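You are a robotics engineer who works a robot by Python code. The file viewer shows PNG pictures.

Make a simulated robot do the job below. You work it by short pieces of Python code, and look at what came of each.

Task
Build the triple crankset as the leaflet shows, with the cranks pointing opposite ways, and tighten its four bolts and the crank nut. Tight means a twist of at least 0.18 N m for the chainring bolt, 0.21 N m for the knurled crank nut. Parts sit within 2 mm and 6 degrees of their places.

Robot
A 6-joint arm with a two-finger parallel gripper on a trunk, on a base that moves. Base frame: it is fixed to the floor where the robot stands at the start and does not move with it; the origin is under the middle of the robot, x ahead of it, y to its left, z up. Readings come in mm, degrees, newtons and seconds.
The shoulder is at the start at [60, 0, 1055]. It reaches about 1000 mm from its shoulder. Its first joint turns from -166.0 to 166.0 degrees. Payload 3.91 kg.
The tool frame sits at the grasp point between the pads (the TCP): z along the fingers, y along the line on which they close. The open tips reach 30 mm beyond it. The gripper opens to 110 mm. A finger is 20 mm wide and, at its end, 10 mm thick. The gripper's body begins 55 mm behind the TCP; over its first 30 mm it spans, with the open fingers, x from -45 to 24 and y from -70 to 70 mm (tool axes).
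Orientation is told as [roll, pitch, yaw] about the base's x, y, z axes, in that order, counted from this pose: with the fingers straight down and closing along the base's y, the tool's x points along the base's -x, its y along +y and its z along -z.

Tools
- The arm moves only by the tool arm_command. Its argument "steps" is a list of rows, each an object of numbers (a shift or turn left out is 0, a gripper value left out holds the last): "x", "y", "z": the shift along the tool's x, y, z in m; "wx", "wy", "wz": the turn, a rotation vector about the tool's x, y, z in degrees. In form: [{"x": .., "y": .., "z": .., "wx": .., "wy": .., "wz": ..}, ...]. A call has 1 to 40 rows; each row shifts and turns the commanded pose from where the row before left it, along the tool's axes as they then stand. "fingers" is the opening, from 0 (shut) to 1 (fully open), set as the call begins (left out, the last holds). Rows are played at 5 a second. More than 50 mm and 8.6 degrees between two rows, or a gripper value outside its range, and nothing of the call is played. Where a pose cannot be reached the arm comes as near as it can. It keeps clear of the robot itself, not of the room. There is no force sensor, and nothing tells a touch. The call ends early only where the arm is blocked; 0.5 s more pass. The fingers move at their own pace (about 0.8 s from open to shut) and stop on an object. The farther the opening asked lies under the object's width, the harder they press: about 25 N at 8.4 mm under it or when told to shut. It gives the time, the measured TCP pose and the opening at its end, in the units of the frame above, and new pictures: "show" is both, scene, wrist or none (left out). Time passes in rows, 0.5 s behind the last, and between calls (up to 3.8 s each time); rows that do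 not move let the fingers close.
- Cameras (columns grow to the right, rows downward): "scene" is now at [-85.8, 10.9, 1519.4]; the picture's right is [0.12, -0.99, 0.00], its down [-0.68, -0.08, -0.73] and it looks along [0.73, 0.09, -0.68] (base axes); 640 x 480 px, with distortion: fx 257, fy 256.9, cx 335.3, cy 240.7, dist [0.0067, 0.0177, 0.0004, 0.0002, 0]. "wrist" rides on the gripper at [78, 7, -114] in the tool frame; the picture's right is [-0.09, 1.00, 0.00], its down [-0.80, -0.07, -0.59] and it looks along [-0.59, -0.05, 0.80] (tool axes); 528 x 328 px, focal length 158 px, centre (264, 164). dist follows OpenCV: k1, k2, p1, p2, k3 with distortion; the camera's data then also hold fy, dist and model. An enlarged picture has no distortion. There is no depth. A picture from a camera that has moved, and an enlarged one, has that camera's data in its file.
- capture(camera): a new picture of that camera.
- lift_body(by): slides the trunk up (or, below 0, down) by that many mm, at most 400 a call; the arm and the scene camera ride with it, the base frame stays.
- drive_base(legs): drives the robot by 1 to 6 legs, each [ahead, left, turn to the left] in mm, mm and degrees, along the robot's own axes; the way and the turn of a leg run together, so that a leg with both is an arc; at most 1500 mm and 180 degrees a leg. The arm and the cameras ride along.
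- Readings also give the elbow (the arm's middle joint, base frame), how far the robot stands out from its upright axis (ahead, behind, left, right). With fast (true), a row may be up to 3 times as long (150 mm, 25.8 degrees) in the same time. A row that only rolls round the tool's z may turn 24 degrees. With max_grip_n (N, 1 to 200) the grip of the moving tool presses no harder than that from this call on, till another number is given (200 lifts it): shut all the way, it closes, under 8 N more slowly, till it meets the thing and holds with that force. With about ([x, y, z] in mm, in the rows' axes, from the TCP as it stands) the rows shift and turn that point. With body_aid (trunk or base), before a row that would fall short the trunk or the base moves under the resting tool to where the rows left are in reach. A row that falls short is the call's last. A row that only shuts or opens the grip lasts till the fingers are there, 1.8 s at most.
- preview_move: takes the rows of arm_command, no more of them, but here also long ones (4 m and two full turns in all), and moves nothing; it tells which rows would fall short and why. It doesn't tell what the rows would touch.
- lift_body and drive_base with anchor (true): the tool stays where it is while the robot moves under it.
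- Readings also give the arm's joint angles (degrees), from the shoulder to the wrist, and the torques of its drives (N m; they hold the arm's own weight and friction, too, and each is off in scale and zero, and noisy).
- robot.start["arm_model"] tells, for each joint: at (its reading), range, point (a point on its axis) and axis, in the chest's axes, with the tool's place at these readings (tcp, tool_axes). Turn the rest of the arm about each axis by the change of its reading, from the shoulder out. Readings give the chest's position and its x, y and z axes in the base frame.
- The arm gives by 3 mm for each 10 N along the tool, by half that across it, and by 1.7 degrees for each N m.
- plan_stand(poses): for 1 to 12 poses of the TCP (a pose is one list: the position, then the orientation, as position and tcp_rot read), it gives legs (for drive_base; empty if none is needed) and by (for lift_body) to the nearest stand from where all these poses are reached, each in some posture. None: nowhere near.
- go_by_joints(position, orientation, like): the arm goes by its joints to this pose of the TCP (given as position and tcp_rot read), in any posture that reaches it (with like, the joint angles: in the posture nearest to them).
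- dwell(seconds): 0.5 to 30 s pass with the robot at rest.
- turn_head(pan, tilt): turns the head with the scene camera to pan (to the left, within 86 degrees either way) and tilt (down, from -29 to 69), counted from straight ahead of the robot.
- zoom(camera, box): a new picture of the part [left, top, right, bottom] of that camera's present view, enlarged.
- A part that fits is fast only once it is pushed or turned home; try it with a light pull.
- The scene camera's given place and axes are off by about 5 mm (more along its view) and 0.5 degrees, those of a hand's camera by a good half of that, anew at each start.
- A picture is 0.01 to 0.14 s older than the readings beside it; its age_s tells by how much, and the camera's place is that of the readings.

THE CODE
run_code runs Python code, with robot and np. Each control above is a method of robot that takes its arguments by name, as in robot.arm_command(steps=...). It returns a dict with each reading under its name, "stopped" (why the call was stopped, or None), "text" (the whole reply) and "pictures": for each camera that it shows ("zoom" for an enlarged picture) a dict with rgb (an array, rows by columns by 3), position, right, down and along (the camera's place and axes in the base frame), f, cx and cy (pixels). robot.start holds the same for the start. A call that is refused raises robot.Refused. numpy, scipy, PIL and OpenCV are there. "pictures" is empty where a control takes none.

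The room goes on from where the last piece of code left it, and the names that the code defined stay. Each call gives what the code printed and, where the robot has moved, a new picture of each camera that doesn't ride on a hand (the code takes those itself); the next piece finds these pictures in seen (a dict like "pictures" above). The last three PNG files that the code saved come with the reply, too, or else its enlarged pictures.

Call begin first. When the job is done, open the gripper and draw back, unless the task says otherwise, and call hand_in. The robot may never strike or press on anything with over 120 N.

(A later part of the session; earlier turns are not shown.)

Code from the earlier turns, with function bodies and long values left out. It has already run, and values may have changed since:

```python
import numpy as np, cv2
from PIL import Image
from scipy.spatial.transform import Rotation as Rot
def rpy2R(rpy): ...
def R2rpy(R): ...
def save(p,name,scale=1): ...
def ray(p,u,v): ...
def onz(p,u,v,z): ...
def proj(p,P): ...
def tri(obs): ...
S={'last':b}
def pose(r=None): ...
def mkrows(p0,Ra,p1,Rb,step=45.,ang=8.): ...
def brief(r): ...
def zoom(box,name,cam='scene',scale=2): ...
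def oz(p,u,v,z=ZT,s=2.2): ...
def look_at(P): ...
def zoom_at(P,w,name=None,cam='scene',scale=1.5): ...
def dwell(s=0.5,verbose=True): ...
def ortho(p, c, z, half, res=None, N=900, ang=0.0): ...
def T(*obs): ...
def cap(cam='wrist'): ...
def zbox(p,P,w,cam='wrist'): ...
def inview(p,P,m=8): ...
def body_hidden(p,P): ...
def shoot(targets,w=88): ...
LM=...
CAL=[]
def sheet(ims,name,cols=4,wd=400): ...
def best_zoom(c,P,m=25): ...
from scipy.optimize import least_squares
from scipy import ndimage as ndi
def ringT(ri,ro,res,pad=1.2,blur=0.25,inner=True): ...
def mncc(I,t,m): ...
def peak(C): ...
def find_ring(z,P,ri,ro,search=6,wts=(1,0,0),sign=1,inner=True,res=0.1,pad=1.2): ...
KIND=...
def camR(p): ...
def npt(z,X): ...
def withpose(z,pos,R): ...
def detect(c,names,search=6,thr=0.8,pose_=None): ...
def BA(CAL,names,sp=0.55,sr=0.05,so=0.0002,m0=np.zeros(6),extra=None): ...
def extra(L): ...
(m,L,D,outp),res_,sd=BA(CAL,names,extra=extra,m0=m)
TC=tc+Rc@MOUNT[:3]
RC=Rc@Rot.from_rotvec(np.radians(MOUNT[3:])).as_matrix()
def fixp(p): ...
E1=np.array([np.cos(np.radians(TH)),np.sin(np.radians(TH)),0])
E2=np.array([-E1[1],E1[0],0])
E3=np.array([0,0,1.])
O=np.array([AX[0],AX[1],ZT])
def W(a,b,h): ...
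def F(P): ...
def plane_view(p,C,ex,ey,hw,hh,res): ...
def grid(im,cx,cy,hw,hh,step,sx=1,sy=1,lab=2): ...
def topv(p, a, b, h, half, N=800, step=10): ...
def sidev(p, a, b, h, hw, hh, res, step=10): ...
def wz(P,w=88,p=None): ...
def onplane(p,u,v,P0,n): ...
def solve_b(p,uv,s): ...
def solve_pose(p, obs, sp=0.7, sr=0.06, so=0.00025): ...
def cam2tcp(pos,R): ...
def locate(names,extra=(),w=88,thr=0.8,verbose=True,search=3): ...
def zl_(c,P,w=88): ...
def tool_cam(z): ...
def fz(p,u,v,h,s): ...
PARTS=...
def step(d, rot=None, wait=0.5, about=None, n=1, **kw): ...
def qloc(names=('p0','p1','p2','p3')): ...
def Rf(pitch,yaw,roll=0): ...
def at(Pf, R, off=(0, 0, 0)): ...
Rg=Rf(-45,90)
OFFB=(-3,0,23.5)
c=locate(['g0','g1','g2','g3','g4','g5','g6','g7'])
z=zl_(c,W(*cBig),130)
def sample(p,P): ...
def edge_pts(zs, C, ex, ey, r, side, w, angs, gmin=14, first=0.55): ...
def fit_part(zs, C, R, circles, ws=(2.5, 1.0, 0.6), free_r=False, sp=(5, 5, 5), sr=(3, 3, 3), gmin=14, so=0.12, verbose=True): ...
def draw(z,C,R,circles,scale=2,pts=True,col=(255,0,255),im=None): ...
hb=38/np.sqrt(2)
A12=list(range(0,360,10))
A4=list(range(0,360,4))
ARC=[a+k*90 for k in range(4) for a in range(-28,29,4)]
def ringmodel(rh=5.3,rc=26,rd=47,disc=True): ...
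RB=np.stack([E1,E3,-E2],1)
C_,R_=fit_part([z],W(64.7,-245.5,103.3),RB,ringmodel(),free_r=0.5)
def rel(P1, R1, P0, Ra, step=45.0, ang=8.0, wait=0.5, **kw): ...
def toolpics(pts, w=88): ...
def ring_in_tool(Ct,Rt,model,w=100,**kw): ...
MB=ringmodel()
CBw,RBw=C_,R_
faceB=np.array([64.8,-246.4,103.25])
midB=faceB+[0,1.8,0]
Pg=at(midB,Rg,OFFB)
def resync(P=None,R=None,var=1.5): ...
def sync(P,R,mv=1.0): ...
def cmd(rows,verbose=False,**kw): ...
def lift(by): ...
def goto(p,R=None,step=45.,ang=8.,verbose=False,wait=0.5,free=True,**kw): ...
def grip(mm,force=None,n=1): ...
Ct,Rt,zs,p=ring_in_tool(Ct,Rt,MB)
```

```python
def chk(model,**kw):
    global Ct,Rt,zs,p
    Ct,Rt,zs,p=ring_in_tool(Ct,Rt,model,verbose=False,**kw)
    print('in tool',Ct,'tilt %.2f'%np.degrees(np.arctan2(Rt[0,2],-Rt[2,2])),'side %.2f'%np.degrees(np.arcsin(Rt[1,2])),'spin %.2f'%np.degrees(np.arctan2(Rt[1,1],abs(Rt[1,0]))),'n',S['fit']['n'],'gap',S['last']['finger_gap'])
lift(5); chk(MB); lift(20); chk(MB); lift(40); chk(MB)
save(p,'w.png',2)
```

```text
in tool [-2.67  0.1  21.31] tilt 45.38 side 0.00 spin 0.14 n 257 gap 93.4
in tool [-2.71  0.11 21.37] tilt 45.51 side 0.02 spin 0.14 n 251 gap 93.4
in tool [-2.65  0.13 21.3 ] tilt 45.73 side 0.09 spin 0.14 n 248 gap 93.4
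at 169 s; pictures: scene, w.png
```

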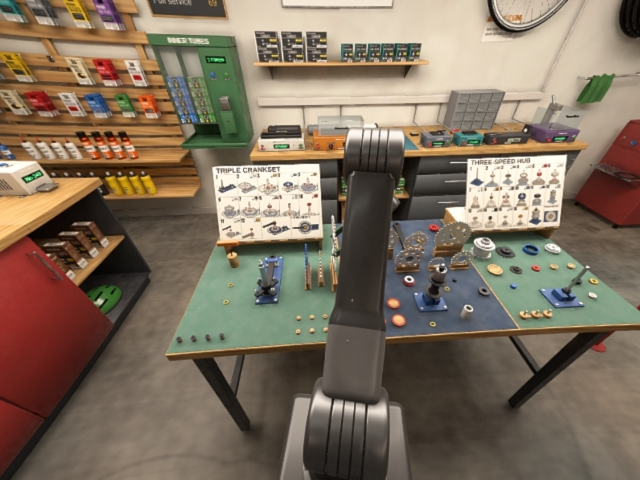

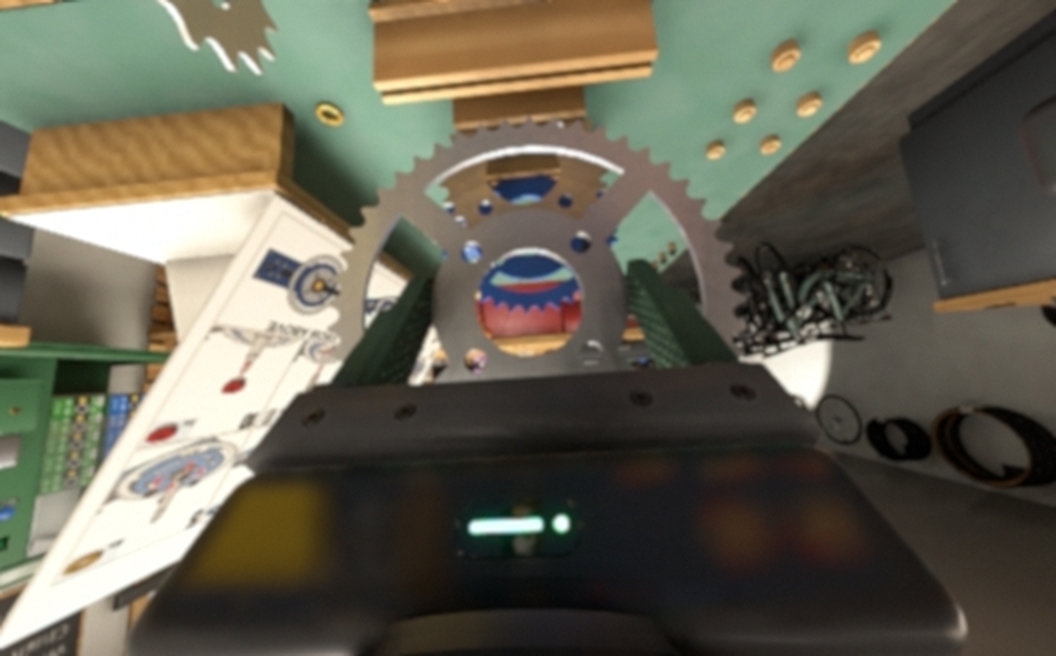

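```python
RF=np.stack([E1,E2,E3],1)
def tcp_for(Cw,Rw):
    R=Rw@Rt.T; return np.array(Cw)-R@Ct,R
def Ra_(deg): return Rot.from_rotvec(np.radians(deg)*E1).as_matrix()
goto(*tcp_for(W(40,-246,270),RB),step=20)
chk(MB)
for k,(b_,an) in enumerate([(-230,30),(-200,60),(-150,90)]):
    goto(*tcp_for(W(25,b_,270),Ra_(-an)@RB),step=20,ang=4); chk(MB)
print(brief(S['last']))
lift(-65+0)
goto(*tcp_for(W(0,0,205),RF),step=20,ang=4); chk(MB); print(brief(S['last']))
save(p,'w.png',2)
```

```text
in tool [-2.68  0.08 21.37] tilt 45.69 side -0.11 spin 0.10 n 257 gap 93.4
in tool [-2.81  0.11 21.37] tilt 45.29 side 0.01 spin 0.10 n 265 gap 93.4
in tool [-2.71  0.12 21.34] tilt 45.56 side 0.01 spin 0.11 n 282 gap 93.4
in tool [-2.7   0.1  21.33] tilt 45.59 side -0.01 spin 0.10 n 279 gap 93.4
t=179.8 p=[563.7, 173.8, 1135.9] rpy=[-0.1, 45.6, 99.2] gap=93.4 q=[-38.5, 43.8, 0.0, 75.4, -38.5, 87.9, -49.6] stop=None
in tool [-2.71  0.12 21.34] tilt 45.57 side 0.08 spin 0.12 n 279 gap 93.4
t=183.8 p=[513.9, 315.6, 1069.0] rpy=[-0.1, 45.6, 99.2] gap=93.4 q=[-51.9, 50.4, 0.0, 62.4, -32.2, 100.0, -43.5] stop=None
at 184 s; pictures: scene, w.png
```

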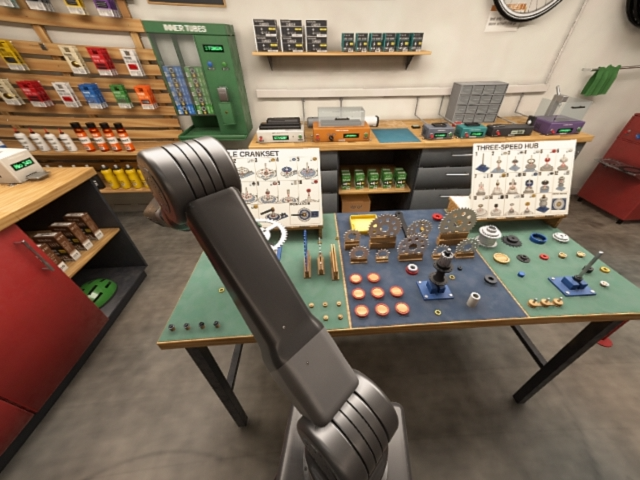

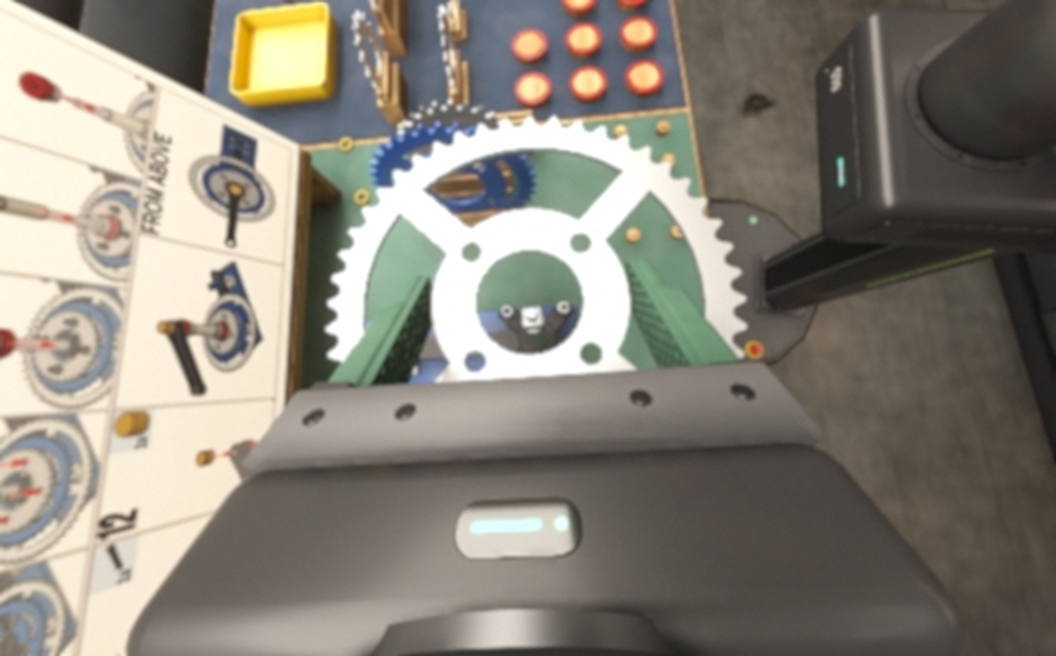

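```python
goto(*tcp_for(W(0,0,150),RF),step=15); chk(MB)
goto(*tcp_for(W(0,0,70),RF),step=15); chk(MB)
c=locate(['g0','g1','g2','g3','g4','g5','g6','g7'])
print('ring',F(c['P']+c['R']@Ct))
save(c['full'],'w.png',2)
z=zl_(c,W(0,0,62),120); 
im=draw(z,O,RF,[(sx*hb,sy*hb,57,5) for sx in(-1,1) for sy in(-1,1)]+[(0,0,169.3,4)],scale=2.4,pts=False)
Image.fromarray(im).save('z1.png')
```

```text
in tool [-2.71  0.12 21.35] tilt 45.58 side 0.09 spin 0.13 n 279 gap 93.4
in tool [-2.7   0.12 21.44] tilt 45.81 side 0.05 spin 0.11 n 255 gap 93.4
loc ['g0', 'g1', 'g2', 'g4', 'g5', 'g6'] corr [ 0.34  0.91 -0.76  0.04 -0.06  0.02] sd [0.31 0.28 0.39] maxres 0.8 TCP F [-0.42 14.73 86.91] rpy [-0.1  45.45 99.05]
ring [-0.54  1.35 69.94]
at 188 s; pictures: scene, w.png, z1.png
```

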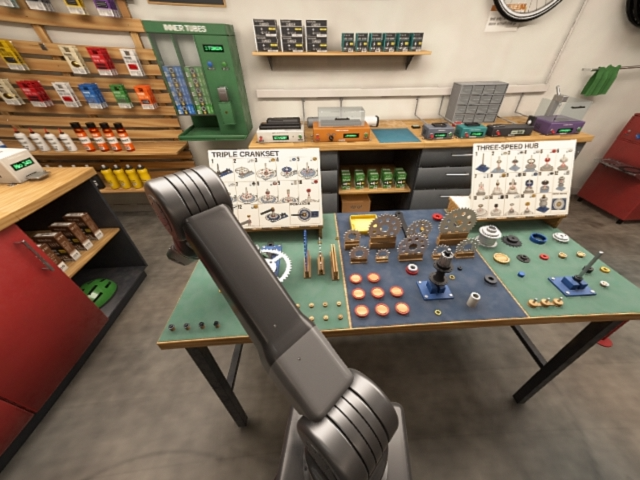

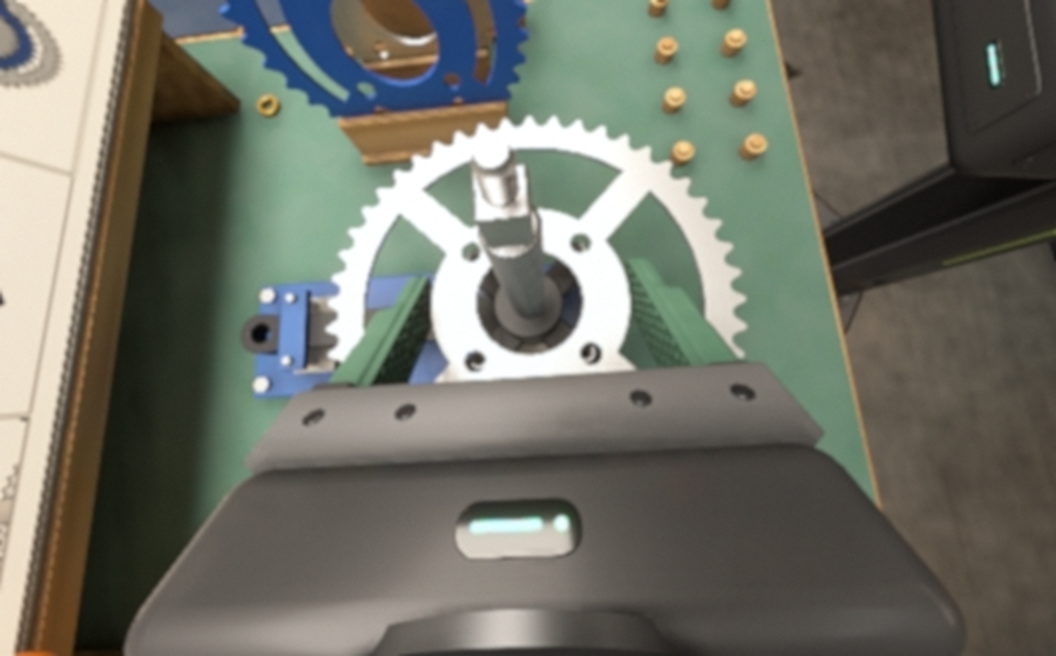

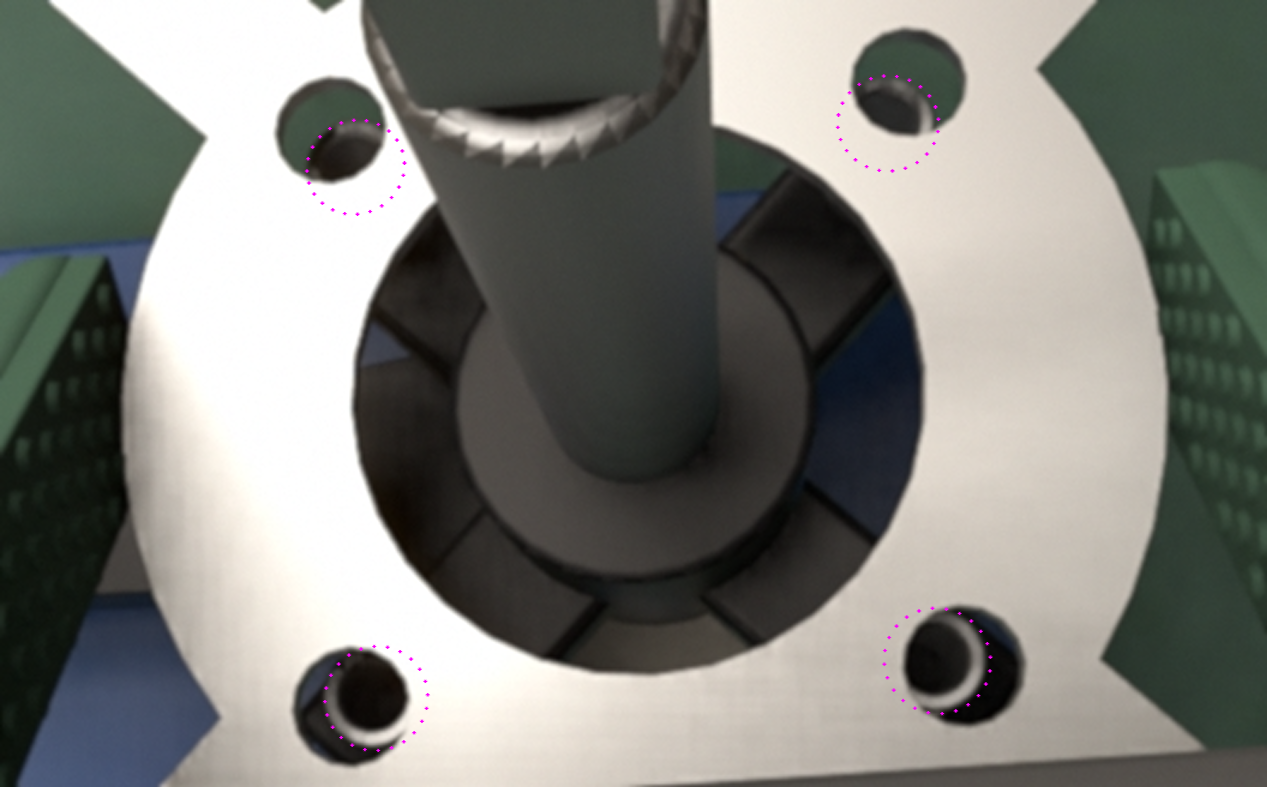

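```python
# refine extra landmarks from the calibration pictures
CALP=[[withpose(z,*po) for z in cc['zs']] for cc,po in zip(CAL,outp)]
def multi_ring(P,ri,ro,pics,search=2,thr=0.75,**kw):
    obs=[]
    for zs_ in pics:
        z=best_zoom(dict(zs=zs_),P)
        if z is None: continue
        X,v=find_ring(z,np.array(P,float),ri,ro,search=search,**kw)
        if v>thr: obs.append((z,*proj(z,X)[0]))
    X,e=tri(obs); return X,np.round(e,2)
X,e=multi_ring(LM['top'],0,3.6,CALP,wts=(.33,.33,.33),pad=0.8,thr=0.8); print(F(X),e)
goto(*tcp_for(W(0,0,63.5),RF),step=4); chk(MB)
c=locate(['g0','g1','g2','g4','g5','g6'],extra=[LM['top']])
print('ring',F(c['P']+c['R']@Ct))
z=zl_(c,W(0,0,60),110); zt2=zl_(c,LM['top'],88)
A=topv(z,0,0,57,38,N=900,step=5); B=topv(zt2,0,0,169.3,8,N=450,step=1)
Image.fromarray(np.hstack([A,np.vstack([B,topv(zl_(c,W(165,0,30)),160,0,30,40,N=450)])])).save('z1.png')
```

```text
[  0.54   0.42 168.31] [0.05 0.05]
in tool [-2.75  0.08 21.46] tilt 45.72 side -0.13 spin 0.06 n 241 gap 93.4
loc ['g0'] corr [-0.03  1.66 -1.15  0.05 -0.01 -0.01] sd [0.4  0.72 0.8 ] maxres 0.3 TCP F [-0.31 14.64 80.05] rpy [ 0.12 46.   99.29]
ring [-0.42  1.11 63.17]
at 189 s; pictures: scene, z1.png
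```

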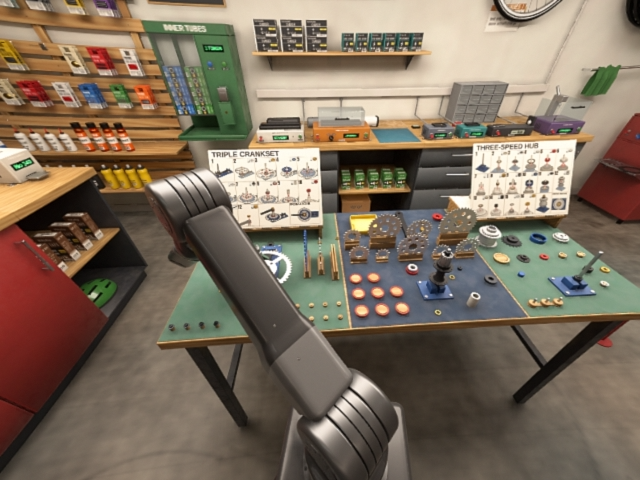

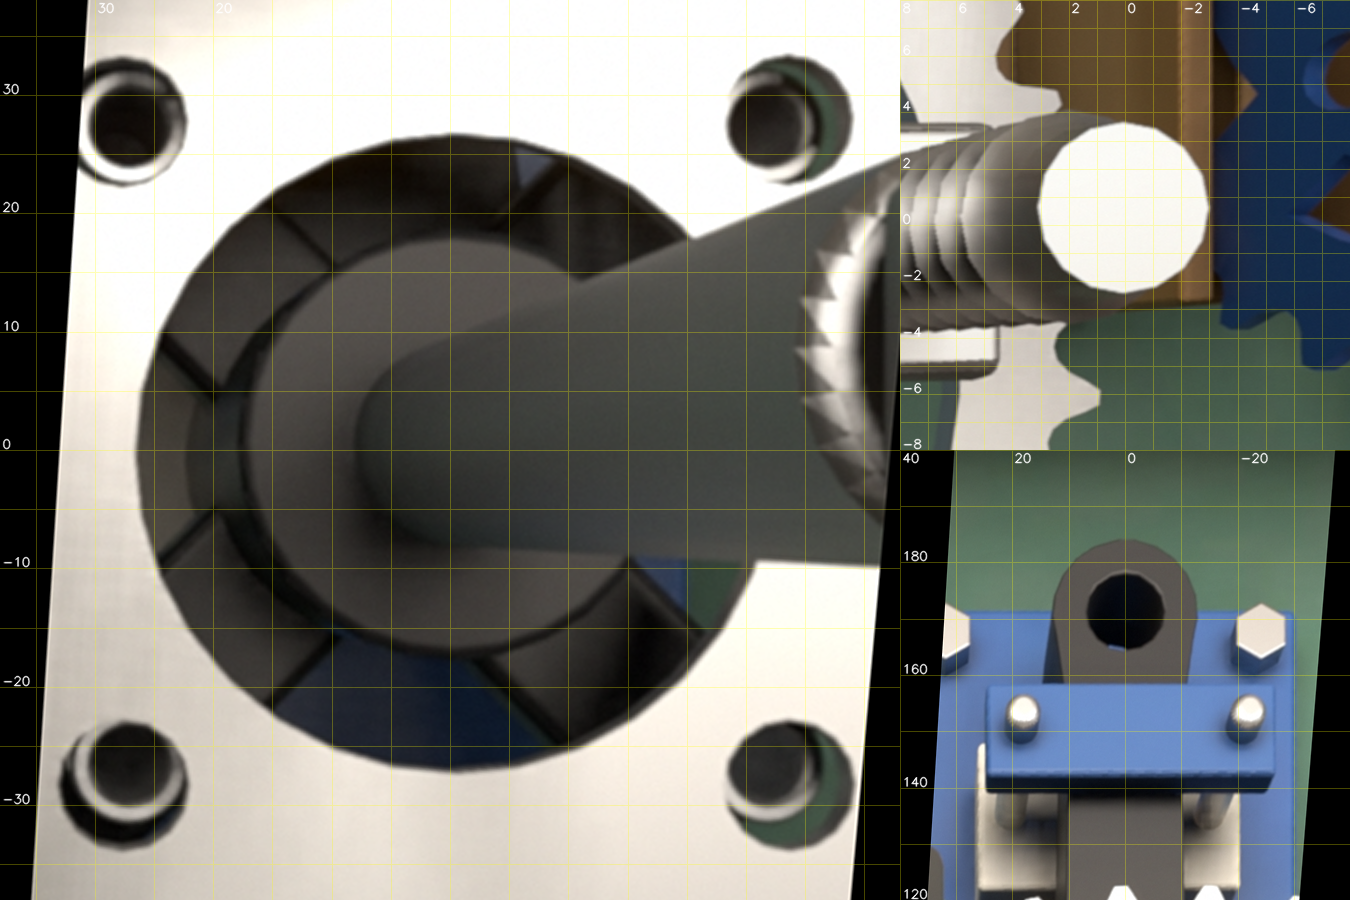

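```python
KIND['t']=dict(ri=0,ro=3.0,wts=(.33,.33,.33),pad=0.6,res=0.05)
KIND['e']=dict(ri=0,ro=6.7,wts=(.33,.33,.33),pad=1.5,sign=-1)
KIND['h']=dict(ri=0,ro=5.0,wts=(1,0,0),pad=1.5)
X,e=multi_ring(LM['top'],0,3.0,CALP,wts=(.33,.33,.33),pad=0.6,thr=0.6,res=0.05,search=1); print(F(X),e)
for k in ['g0','g1','g2','g4','g5','g6']:
    z=best_zoom(c,LM[k])
    if z is not None:
        X,v=find_ring(z,LM[k],search=3,**KIND['g']); print(k,X-LM[k],v)
zE=zl_(c,W(168,0,20),88)
X,v=find_ring(zE,W(171,0,30),search=4,**KIND['e']); print(F(X),v)
o,r=ray(zE,*proj(zE,X)[0]); Xe=onplane(zE,*proj(zE,X)[0],W(170.6,0,0),E1); print('eye if a=170',F(Xe))
pics=CALP+[[zE]]
for P in [W(175,27,12),W(175,-27,12)]:
    try:
        X,e=multi_ring(P,0,5,pics,search=6,wts=(1,0,0),pad=1.5); print(F(X),e)
    except Exception as ex: print(ex)
X,e=multi_ring(W(170,0,30),0,6.7,pics,search=4,wts=(.33,.33,.33),pad=1.5,sign=-1,thr=0.6); print(F(X),e)
sheet([ortho(best_zoom(c,LM[k]),LM[k],LM[k][2],14,N=140) for k in ['g0','g1','g2','g4','g5','g6'] if best_zoom(c,LM[k]) is not None],'s.png',6,140)
```

```text
[ -0.07  -0.02 169.31] [0.04 0.11 0.06 0.02 0.06 0.07 0.06 0.12 0.05 0.07 0.06 0.1 ]
g0 [-0.02 -0.42  0.  ] 0.9509890675544739
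g1 [ 0.01 -0.54  0.  ] 0.9490740895271301
g2 [ 0.03 -0.77  0.  ] 0.9330142140388489
g4 [-0.26 -0.55  0.  ] 0.9499850869178772
g5 [-0.36 -0.87  0.  ] 0.9110269546508789
g6 [-0.27 -1.07  0.  ] 0.8762927055358887
[171.29  -0.01  30.  ] 0.9777439832687378
eye if a=170 [170.6    0.14  30.7 ]
Singular matrix
Singular matrix
[-560.61  160.54  772.29] [0.]
at 189 s; pictures: s.png
```

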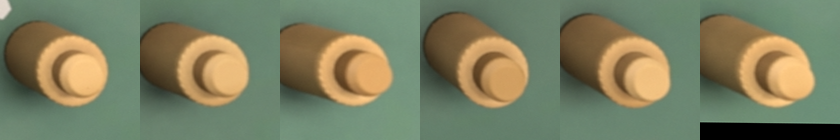

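```python
LM['top']=W(0,0,169.3); LM['e0']=W(170,0,30.7)
POSTS=[(-hb,-hb),(-hb,hb),(hb,-hb),(hb,hb)]
MFIX=[(a_,b_,56.8,3.15,-1,A12) for a_,b_ in POSTS]+[(0,0,169.3,3.0,-1,list(range(0,360,6)))]
def fix_in_tool(model,zs_extra=(),pts=(),ws=(1.2,0.6,0.5),**kw):
    P_,Rr=pose(); C0=Rr.T@(O-P_); Ri=Rr.T@RF
    p,zs_=toolpics([Rr.T@(np.array(q)-P_) for q in pts]); zs_=zs_+list(zs_extra)
    # coarse: spindle tip
    T0=C0+Ri@[0,0,169.3]; z=best_zoom(dict(zs=zs_),T0)
    if z is not None:
        zw=withpose(z,P_+Rr@TC,Rr@RC); X,v=find_ring(zw,LM['top'],search=3.5,**KIND['t'])
        if v>0.7: C0=C0+Rr.T@(X-LM['top'])
    C,R=fit_part(zs_,C0,Ri,model,ws=ws,sp=(.8,.8,.8),sr=(.06,.06,.06),gmin=10,**kw)
    Rm=RF@R.T; Pm=O-Rm@C
    return Pm,Rm,C,R,zs_
chk(MB)
Pm,Rm,Cf,Rfx,zs2=fix_in_tool(MFIX,zs,[LM['top']],free_r=0.3)
def ring_state(Pm,Rm):
    C=F(Pm+Rm@Ct); rv=np.degrees(Rot.from_matrix(RF.T@Rm@Rt).as_rotvec()); return C,rv
print(ring_state(Pm,Rm))
sheet([draw(z,Cf,Rfx,MFIX) for z in zs2[:4]],'s.png',2,700)
```

```text
in tool [-2.76  0.08 21.48] tilt 45.72 side -0.17 spin 0.07 n 241 gap 93.4
fit n 201 inl 177 rms 0.09 dx [-0.62  0.01  0.44 -0.14  0.18  0.  ] sd [0.04 0.03 0.08 0.03 0.02 0.03] r [3.22 3.56 3.25 3.39 3.01]
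(array([-0.8 ,  0.89, 63.1 ]), array([-0.34,  0.12, -0.01]))
at 189 s; pictures: s.png
```

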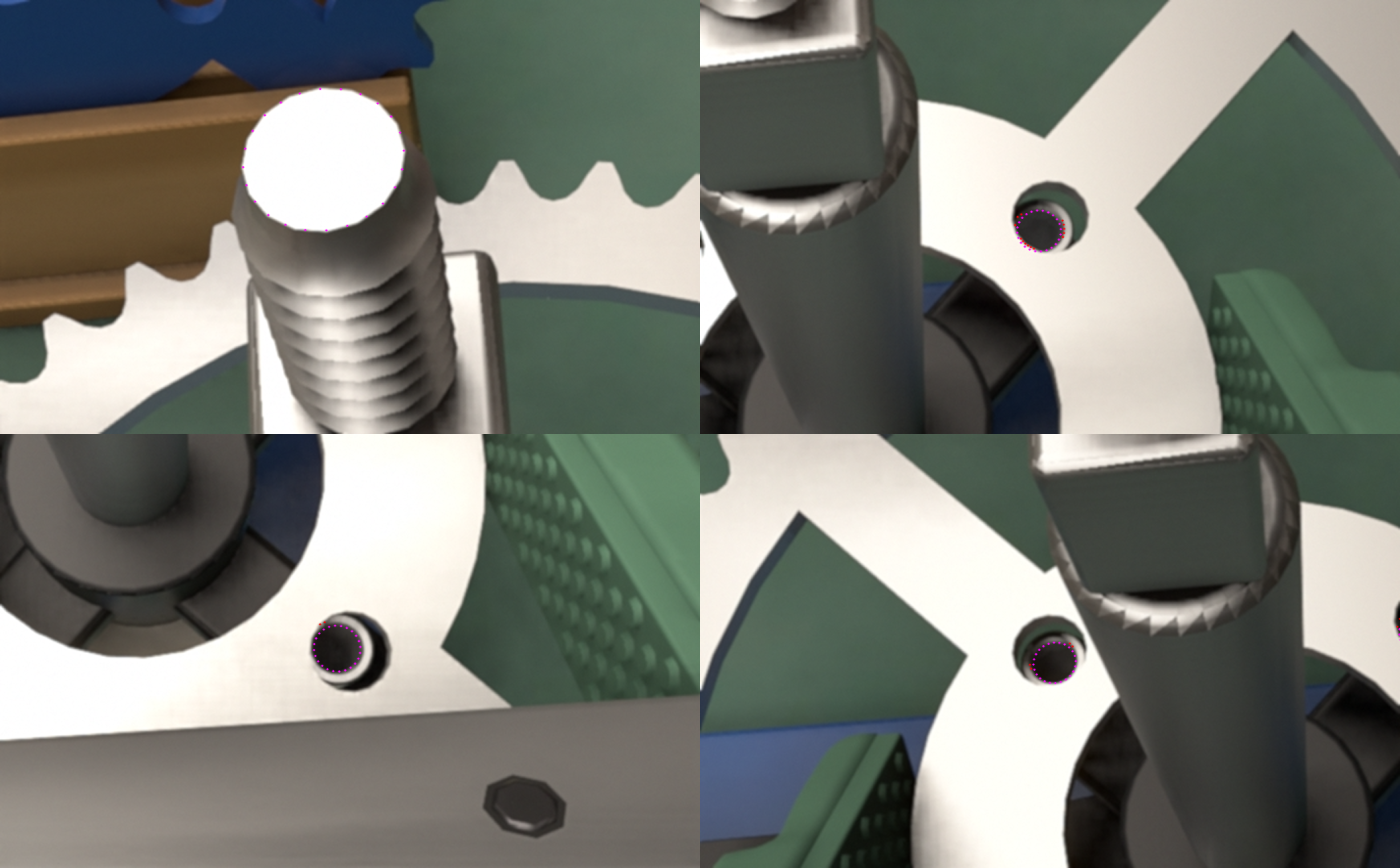

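```python
MFIX=[(a_,b_,56.8,3.35,-1,A12) for a_,b_ in POSTS]+[(0,0,169.3,3.0,-1,list(range(0,360,6)))]
def nudge(d,rv=(0,0,0),pivot=None,wait=0.5,stepmm=5.):
    # shift d (fixture axes, mm) and turn rv (deg) about base point pivot
    p,R,_=S['cmd']; dR=Rot.from_rotvec(RF@np.radians(rv)).as_matrix(); pv=p if pivot is None else np.array(pivot)
    return goto(pv+dR@(p-pv)+RF@np.array(d,float),dR@R,wait=wait,free=False,step=stepmm)
def meas_ring(model):
    global Pm,Rm,zs2,Cf,Rfx,Ct,Rt,zs,p
    Ct,Rt,zs,p=ring_in_tool(Ct,Rt,model,verbose=False,ws=(1.2,0.6))
    Pm,Rm,Cf,Rfx,zs2=fix_in_tool(MFIX,zs,[LM['top']],verbose=False)
    return ring_state(Pm,Rm)
def align_ring(model,h,tol=0.3,maxit=14,gain=0.7):
    for it in range(maxit):
        C,rv=meas_ring(model); bad=np.hypot(*C[:2])+abs(rv[2])*0.663
        print(it,C,rv,'bad %.2f'%bad)
        if bad<tol and abs(C[2]-h)<1.2: return True
        rr=np.where(np.abs(rv)>[0.5,0.5,0.15],-0.5*rv,0)
        nudge([-gain*C[0],-gain*C[1],-0.5*(C[2]-h)],rr,W(*C))
    return False
ok=align_ring(MB,62.3)
if ok:
    lift(-3.5); print(meas_ring(MB),S['last']['joint torques'])
Image.fromarray(draw(zs[-1],Cf,Rfx,MFIX,pts=False)).save('z1.png')
```

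```text
0 [-0.83  0.78 63.03] [-0.31  0.16  0.02] bad 1.16
1 [ 0.12  0.64 62.35] [-0.38  0.08  0.06] bad 0.69
2 [ 0.13  0.65 62.38] [-0.37  0.11  0.06] bad 0.70
3 [ 0.14  0.64 62.38] [-0.38  0.1   0.05] bad 0.68
4 [ 0.63 -0.13 61.95] [-0.21  0.14  0.  ] bad 0.64
5 [-0.41 -0.51 63.2 ] [-0.63  0.09  0.03] bad 0.67
6 [-0.33  0.32 61.85] [-0.09  0.17  0.02] bad 0.47
7 [ 0.68  0.06 62.37] [0.43 0.12 0.02] bad 0.69
8 [-0.23  0.75 62.34] [0.04 0.15 0.05] bad 0.81
9 [-0.26 -0.26 61.75] [0.18 0.16 0.03] bad 0.38
10 [-0.26 -0.55 62.6 ] [0.3  0.09 0.02] bad 0.63
11 [-0.24  0.24 62.22] [0.11 0.11 0.04] bad 0.36
12 [ 0.23 -0.   61.58] [0.17 0.2  0.02] bad 0.25
(array([ 0.24, -0.19, 59.02]), array([-0.26, -0.02,  0.04])) [-0.36, -25.39, 0.56, -6.58, -1.34, 0.69, 0.01]
at 201 s; pictures: scene, z1.png
```

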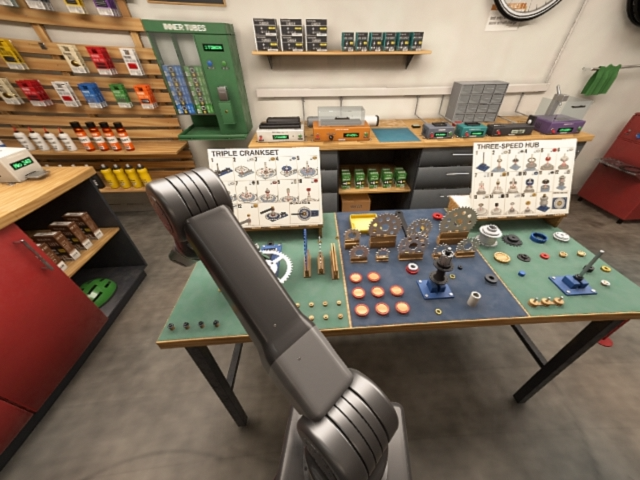

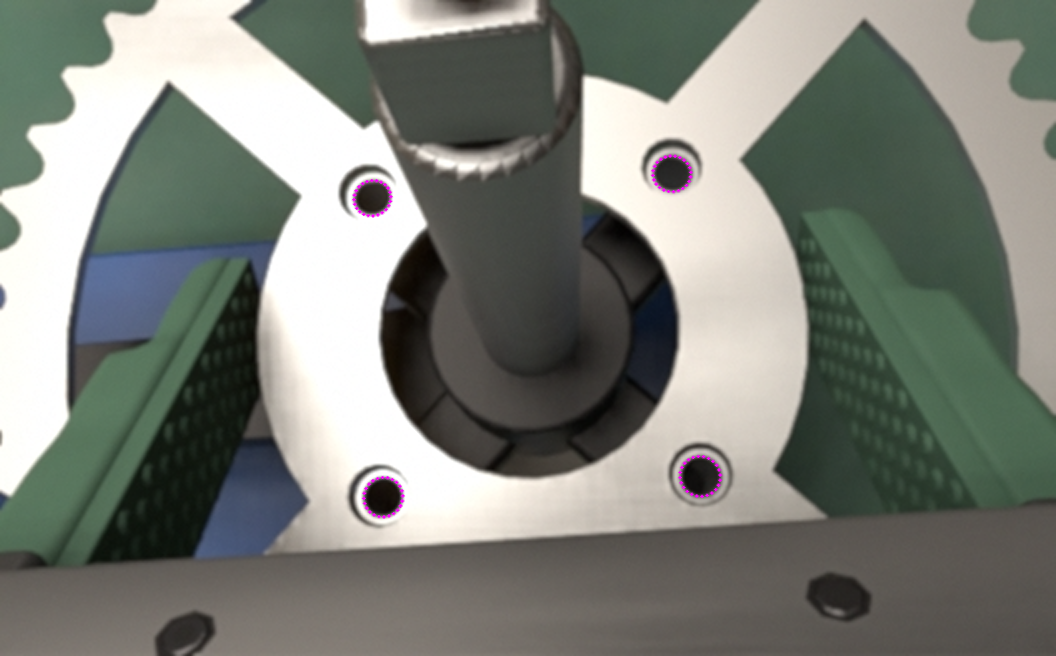

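```python
for k in range(4):
    hprev=ring_state(Pm,Rm)[0][2]
    lift(-3.8); C,rv=meas_ring(MB); print(C,rv,Ct,S['last']['joint torques'])
    if hprev-C[2]<1.8: break
Image.fromarray(draw(zs[-1],Cf,Rfx,MFIX,pts=False)).save('z1.png')
```

```text
[ 0.19 -0.09 55.76] [-0.12 -0.13  0.03] [-2.51  0.19 21.09] [-0.14, -25.16, 0.89, -6.53, -1.56, 0.61, 0.0]
[ 0.15 -0.2  51.46] [ 0.22 -0.09  0.02] [-2.42  0.15 21.11] [0.61, -25.35, 1.05, -6.66, -1.39, 0.71, -0.03]
[ 0.12 -0.06 47.44] [ 0.06 -0.07  0.01] [-2.46  0.15 21.13] [-0.54, -25.0, 0.87, -6.8, -1.36, 0.68, -0.02]
[-0.43 -1.23 43.78] [0.1  0.08 0.05] [-2.45  0.14 21.11] [0.1, -24.97, 0.77, -6.73, -1.31, 0.71, -0.1]
at 204 s; pictures: scene, z1.png
```

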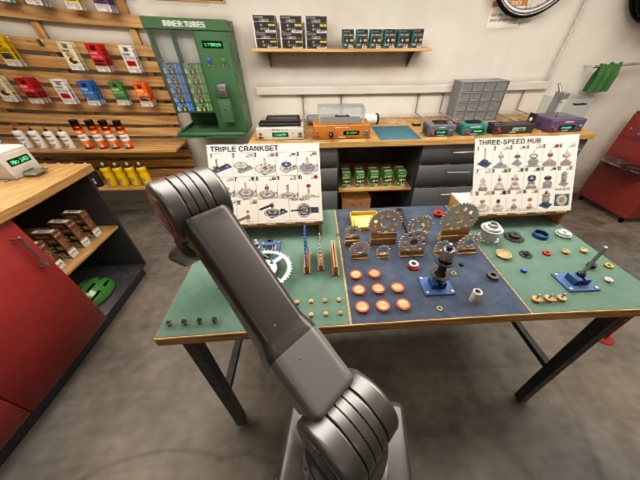

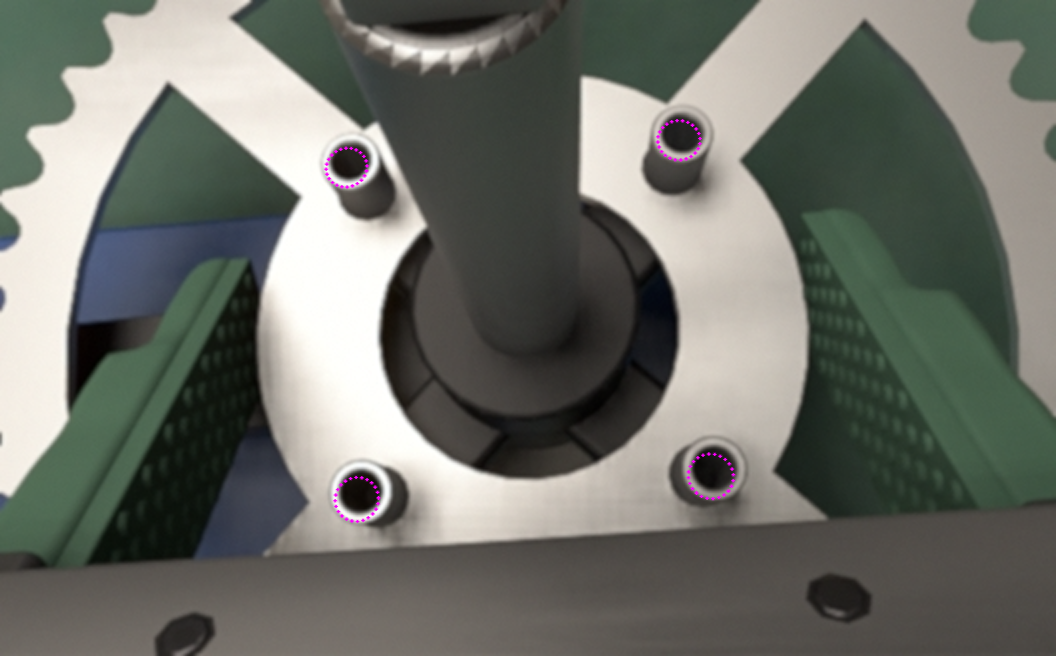

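```python
lift(-1.2); print(grip(104))
p0,Ra,_=S['cmd']; goto(p0-50*Ra[:,2],step=12); resync()
goto(W(0,70,190),Rf(40,90))
c=locate(['p0','p1','p2','p3','top','g0','g4','e0'],extra=[W(0,0,43)],search=4)
z=zl_(c,W(0,0,43),130)
C_,R_=fit_part([z],W(0,0,42.8),RF,[(0,0,0,26,1,A4),(0,0,0,47,-1,ARC)],sp=(.3,.3,3),sr=(.5,.5,.01)); print(F(C_))
Image.fromarray(draw(z,C_,R_,MB)).save('z1.png')
print(S['last']['trunk travel left (down, up)'])
```

```text
104.3
loc ['top', 'g0', 'g4'] corr [-0.02 -0.53 -0.26  0.07 -0.04 -0.02] sd [0.21 0.27 0.47] maxres 0.6 TCP F [  2.48  71.91 188.36] rpy [ 0.02 39.95 99.22]
fit n 91 inl 68 rms 0.12 dx [ 0.09 -0.52  0.03  1.36 -0.21 -0.  ] sd [0.05 0.08 0.26 0.22 0.27 0.01] 
[ 0.09 -0.52 42.83]
[-450.0, 90.0]
at 210 s; pictures: scene, z1.png
```

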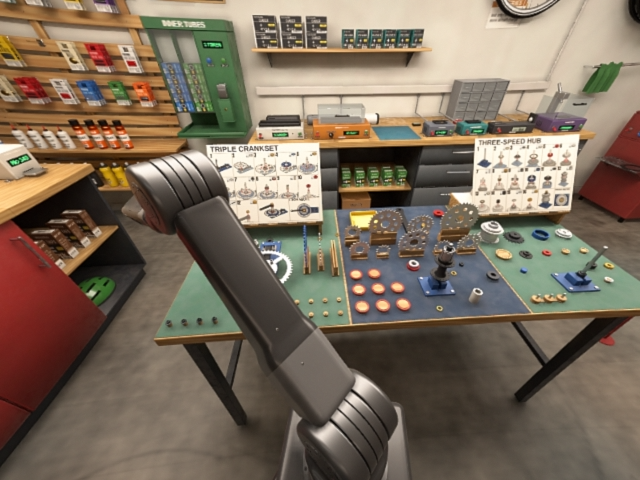

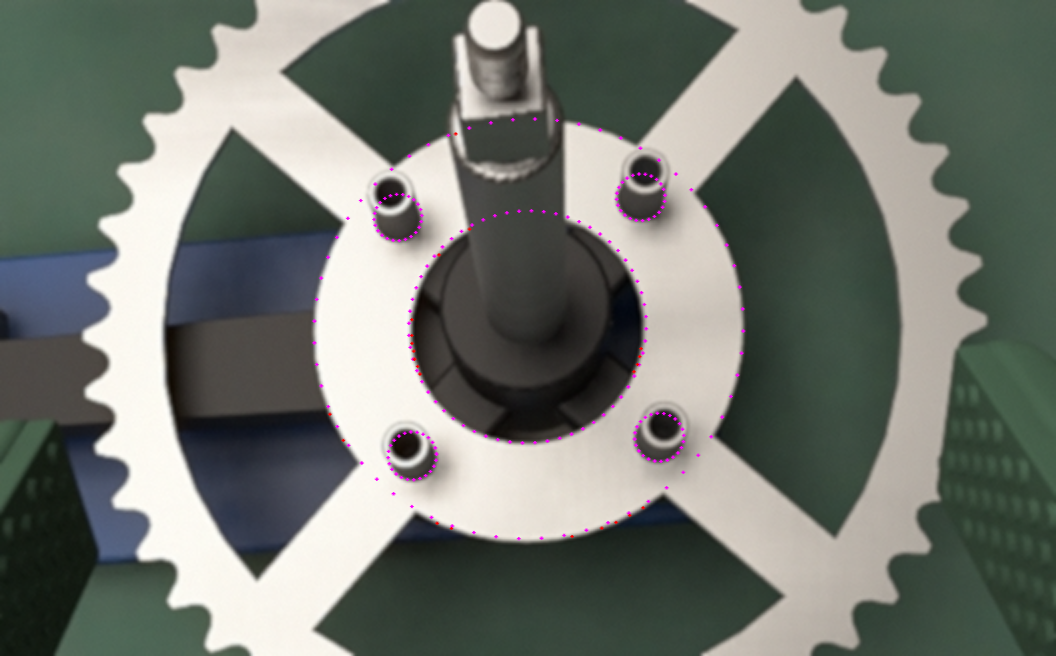

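```python
KIND['p']=dict(ri=0,ro=3.3,wts=(.33,.33,.33),sign=-1,pad=1.0)
lift(20)
def see_ring(Pf,kind,search=6,w=88):
    z=wz(W(*Pf),w); X,v=find_ring(z,W(*Pf),search=search,**kind); return F(X),v,z
OFFS=np.array([-1,0,30.3])
def hover_spacer(Pf,yaw,hs=(60,15),gap=32):
    R=Rf(5,yaw); Pf=np.array([Pf[0],Pf[1],4.0])
    for i,h in enumerate(hs):
        goto(at([Pf[0],Pf[1],h],R,OFFS),R,fingers=gap/110,step=30)
        Q,v,z=see_ring(Pf,KIND['s'],search=12 if i==0 else 4); print('spacer',Q,'score %.2f'%v)
        if v<0.7: save(z,'z1.png',2); raise RuntimeError('spacer not seen')
        Pf=Q
    return Pf,R,z
goto(at([-27.4,143.5,200],Rf(5,107),OFFS),Rf(5,107))
Ps,Rs_,z=hover_spacer(PARTS['s0'],107)
for h in (4,1.5,0,-1.2):
    goto(at([Ps[0],Ps[1],h],Rs_,OFFS),Rs_,step=5,free=h>2)
    Q,v,z=see_ring(Ps,KIND['s'],search=3); P_,Rr=pose(); print(h,'read tip',F(P_+Rr@OFFS),'spacer',Q,v,S['last']['joint torques'])
save(z,'z1.png',2)
```

```text
spacer [-27.82 142.19   4.  ] score 0.89
spacer [-26.69 143.38   4.  ] score 0.70
Traceback (most recent call last):
  File "code41", line 16, in <module>
    Ps,Rs_,z=hover_spacer(PARTS['s0'],107)
             ~~~~~~~~~~~~^^^^^^^^^^^^^^^^^
  File "code41", line 12, in hover_spacer
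    if v<0.7: save(z,'z1.png',2); raise RuntimeError('spacer not seen')
                                  ^^^^^^^^^^^^^^^^^^^^^^^^^^^^^^^^^^^^^
RuntimeError: spacer not seen
at 216 s; pictures: scene, z1.png
```

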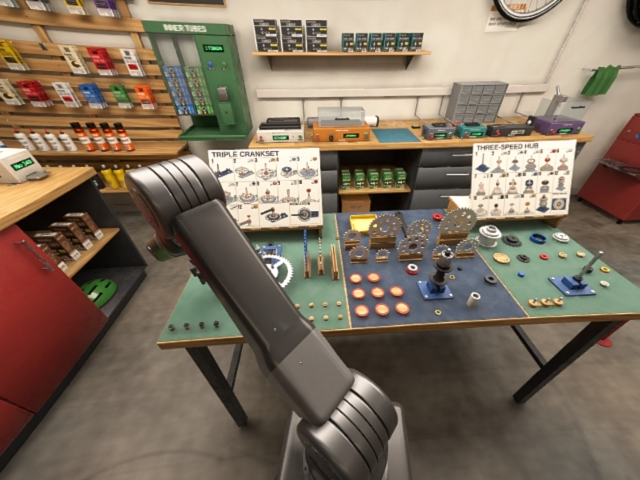

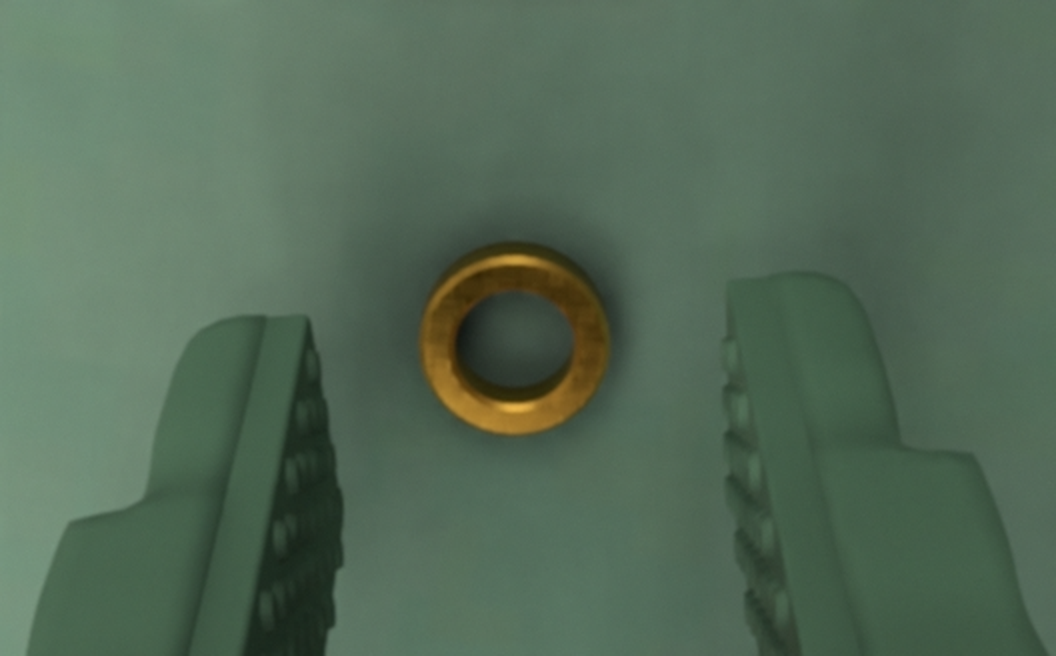

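```python
from scipy.special import erf
def gold(Oi): 
    Oi=Oi.astype(np.float32); return np.clip(((Oi[...,0]-Oi[...,2])/(Oi.sum(-1)+25)-0.03)/0.15,0,1)*100
def find_sil(z,P,ri,ro,t,feat=gold,search=4,res=0.08,pad=1.2,dbg=False,outer_only=False):
    # silhouette of an upright hollow cylinder; P = centre at mid height
    P=np.array(P,float); d=P-z['position']; sh=d[:2]/abs(d[2])*t/2
    n=int((ro+pad+np.linalg.norm(sh))/res); y,x=np.mgrid[-n:n+1,-n:n+1]*res; X,Y=-y,-x
    rs=[np.hypot(X-s*sh[0],Y-s*sh[1]) for s in np.linspace(-1,1,7)]; rmin=np.min(rs,0); rmax=np.max(rs,0)
    tp=0.5*(1+erf((ro-rmin)/0.3))*(0.5*(1+erf((rmax-ri)/0.3)) if ri>0 else 1); m=(rmin<ro+pad)&(rmax>ri-pad-0.6)
    if outer_only: m=(rmin<ro+pad)&(rmin>ro-pad)
    N=2*n+1+2*int(search/res)+1; Oi=ortho(z,P,P[2],N*res/2,N=N); I=feat(Oi); I=(I-I.mean()).astype(np.float32)
    i,j,v=peak(mncc(I,tp.astype(np.float32),m.astype(np.float32))); i+=n; j+=n
    Xc=np.array([P[0]+(N/2-i)*res,P[1]+(N/2-j)*res,P[2]])
    if dbg: S['dbg']=(Oi,I,tp)
    return Xc,v
best=[]
for ri in (5.0,5.15,5.3,5.45):
    for ro in (8.0,8.2,8.4,8.6):
        for t in (2.5,3.5):
            X,v=find_sil(wz(W(-26.7,143.4,2)) if not best else zq,W(-26.7,143.4,2),ri,ro,t) if 0 else (None,0)
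zq=wz(W(-26.7,143.4,2))
best=sorted([(find_sil(zq,W(-26.7,143.4,2),ri,ro,t,search=2.5)[1],ri,ro,t) for ri in (5.0,5.15,5.3,5.45) for ro in (8.0,8.2,8.4,8.6) for t in (2,3,4)])[-4:]
print(best)
_,SRI,SRO,STT=best[-1]
def see_spacer(Pf,search=4):
    z=wz(W(*Pf)); X,v=find_sil(z,W(*Pf),SRI,SRO,STT,search=search); return F(X),v,z
def hover_spacer(Pf,yaw,hs=(60,15),gap=32,pitch=5):
    R=Rf(pitch,yaw); Pf=np.array([Pf[0],Pf[1],2.0])
    for i,h in enumerate(hs):
        goto(at([Pf[0],Pf[1],h],R,OFFS),R,fingers=gap/110,step=30)
        Q,v,z=see_spacer(Pf,search=12 if i==0 else 4); print('spacer',Q,'score %.2f'%v)
        if v<0.75: save(z,'z1.png',2); raise RuntimeError('spacer not seen')
        Pf=Q
    return Pf,R,z
Ps,Rs_,z=hover_spacer([-27,143],107,hs=(12,))
for h in (4,1.5,0,-1.2):
    goto(at([Ps[0],Ps[1],h],Rs_,OFFS),Rs_,step=5,free=h>2)
    Q,v,z=see_spacer(Ps,search=3); P_,Rr=pose(); print(h,'read tip',F(P_+Rr@OFFS),'spacer',Q,round(v,2),S['last']['joint torques'])
save(z,'z1.png',1.5)
```

```text
[(0.9725449085235596, 5.15, 8.4, 4), (0.9735299348831177, 5.0, 8.6, 3), (0.9784078598022461, 5.3, 8.4, 4), (0.9796933531761169, 5.15, 8.6, 3)]
spacer [-27.24 142.11   2.  ] score 0.98
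4 read tip [-27.18 142.36   5.12] spacer [-26.54 142.79   2.  ] 0.98 [-0.31, -24.43, 0.75, -6.85, -0.95, 0.01, -0.05]
1.5 read tip [-27.48 142.41   0.92] spacer [-26.24 143.01   2.  ] 0.98 [-0.23, -24.22, 0.76, -7.02, -0.95, 0.02, -0.01]
0 read tip [-27.16 142.51   0.82] spacer [-26.18 143.04   2.  ] 0.98 [0.5, -22.01, 0.77, -6.58, -0.91, -0.23, -0.05]
-1.2 read tip [-27.16 142.51   0.82] spacer [-27.09 142.04   2.  ] 0.98 [-0.16, -20.78, 0.65, -5.72, -0.48, -0.13, -0.03]
at 222 s; pictures: scene, z1.png
```

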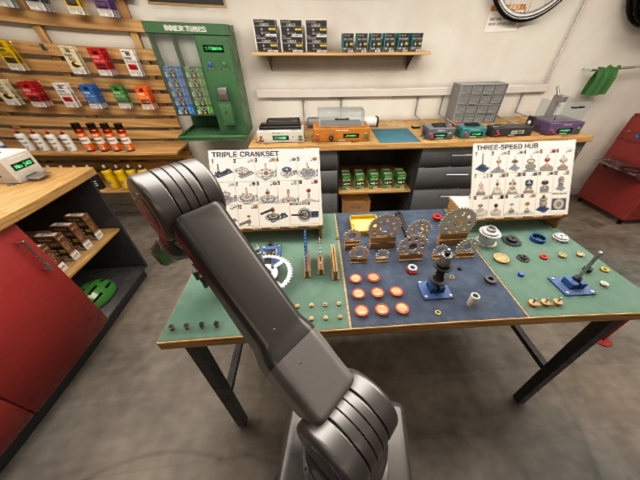

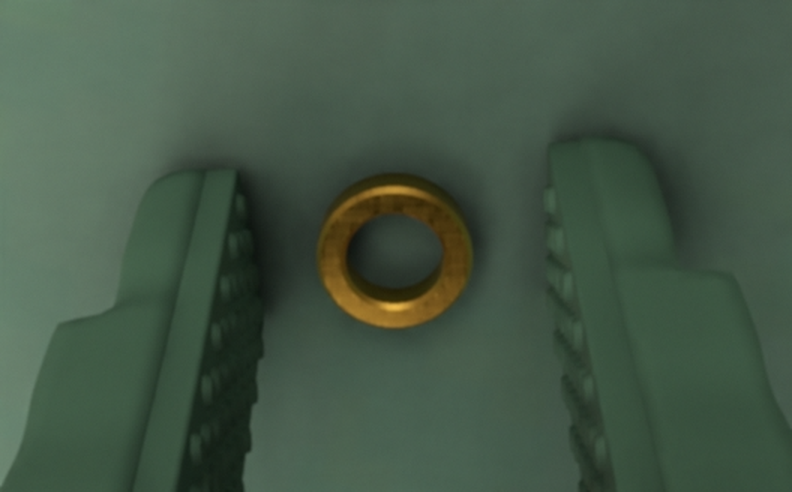

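```python
def held_sil(Pt,Rnom,ri,ro,t,feat=gold,search=3,**kw):
    # part centre Pt (tool frame), upright when the tool has orientation Rnom
    p=tool_cam(cap()); z=tool_cam(zbox(p,Pt,88)); zw=withpose(z,Rnom@TC,Rnom@RC)
    X,v=find_sil(zw,Rnom@np.array(Pt,float),ri,ro,t,feat=feat,search=search,**kw); return Rnom.T@X,v,z
R5=Rf(5,0); UP5=R5.T@E3
SP0=OFFS+UP5*1.9
print(held_sil(SP0,R5,SRI,SRO,STT)[:2])
print(grip(20)); print(grip(0,10)); print(grip(0,200))
print(held_sil(SP0,R5,SRI,SRO,STT)[:2])
goto(at([Ps[0],Ps[1],25],Rs_,OFFS),Rs_,step=8)
St,v,z=held_sil(SP0,R5,SRI,SRO,STT); print(St,v,S['last']['finger_gap'])
save(z,'z1.png',1.5)
```

```text
(array([-0.49, -0.5 , 28.44]), 0.9738360047340393)
20.0
15.9
15.2
(array([-0.25,  0.16, 28.46]), 0.9437922835350037)
[-0.13  0.18 28.47] 0.917652428150177 15.2
at 227 s; pictures: scene, z1.png
```

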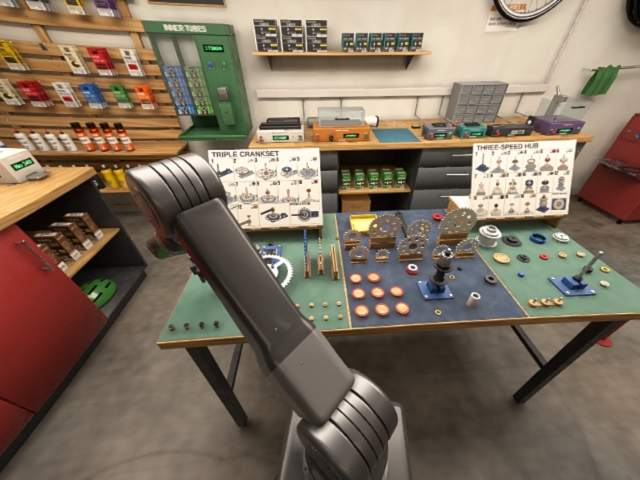

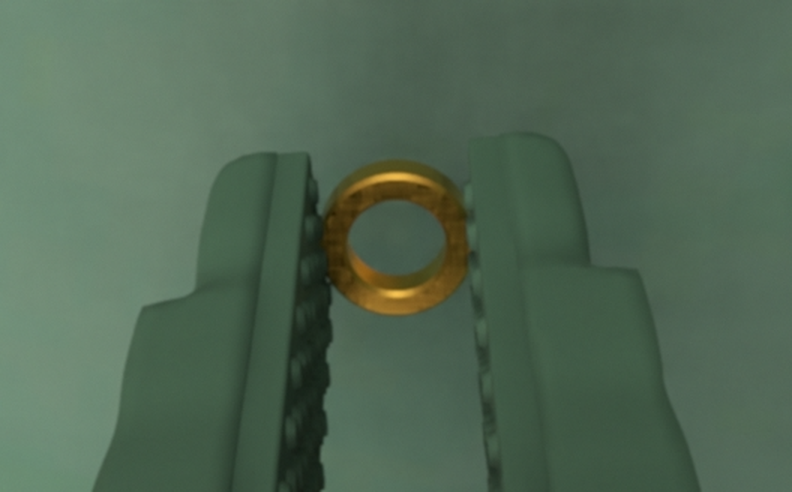

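```python
goto(at([Ps[0],Ps[1],85],Rs_,St),Rs_,step=20)
tp=(-hb,hb)
goto(at([*tp,85],Rs_,St),Rs_,step=20)
goto(at([*tp,63],Rs_,St),Rs_,step=10)
c=locate(['p0','p1','p2','p3','top','g0','g1','g4','g5','e0'],search=3)
St,v,z=held_sil(St,R5,SRI,SRO,STT); print(St,v,'spacer at',F(c['P']+c['R']@St))
save(c['full'],'w.png',2); Image.fromarray(draw(withpose(z,*c['pose']),O,RF,[(*tp,57,5),(*tp,57,3.3)],pts=False)).save('z1.png')
```

```text
loc ['p0', 'p2', 'e0'] corr [-0.17  0.51 -0.98  0.01 -0.    0.02] sd [0.13 0.15 0.18] maxres 0.4 TCP F [-27.74  28.75  90.99] rpy [ -0.2    4.87 116.38]
[-0.19  0.13 28.46] 0.9217479228973389 spacer at [-27.1   26.62  62.61]
at 232 s; pictures: scene, w.png, z1.png
```

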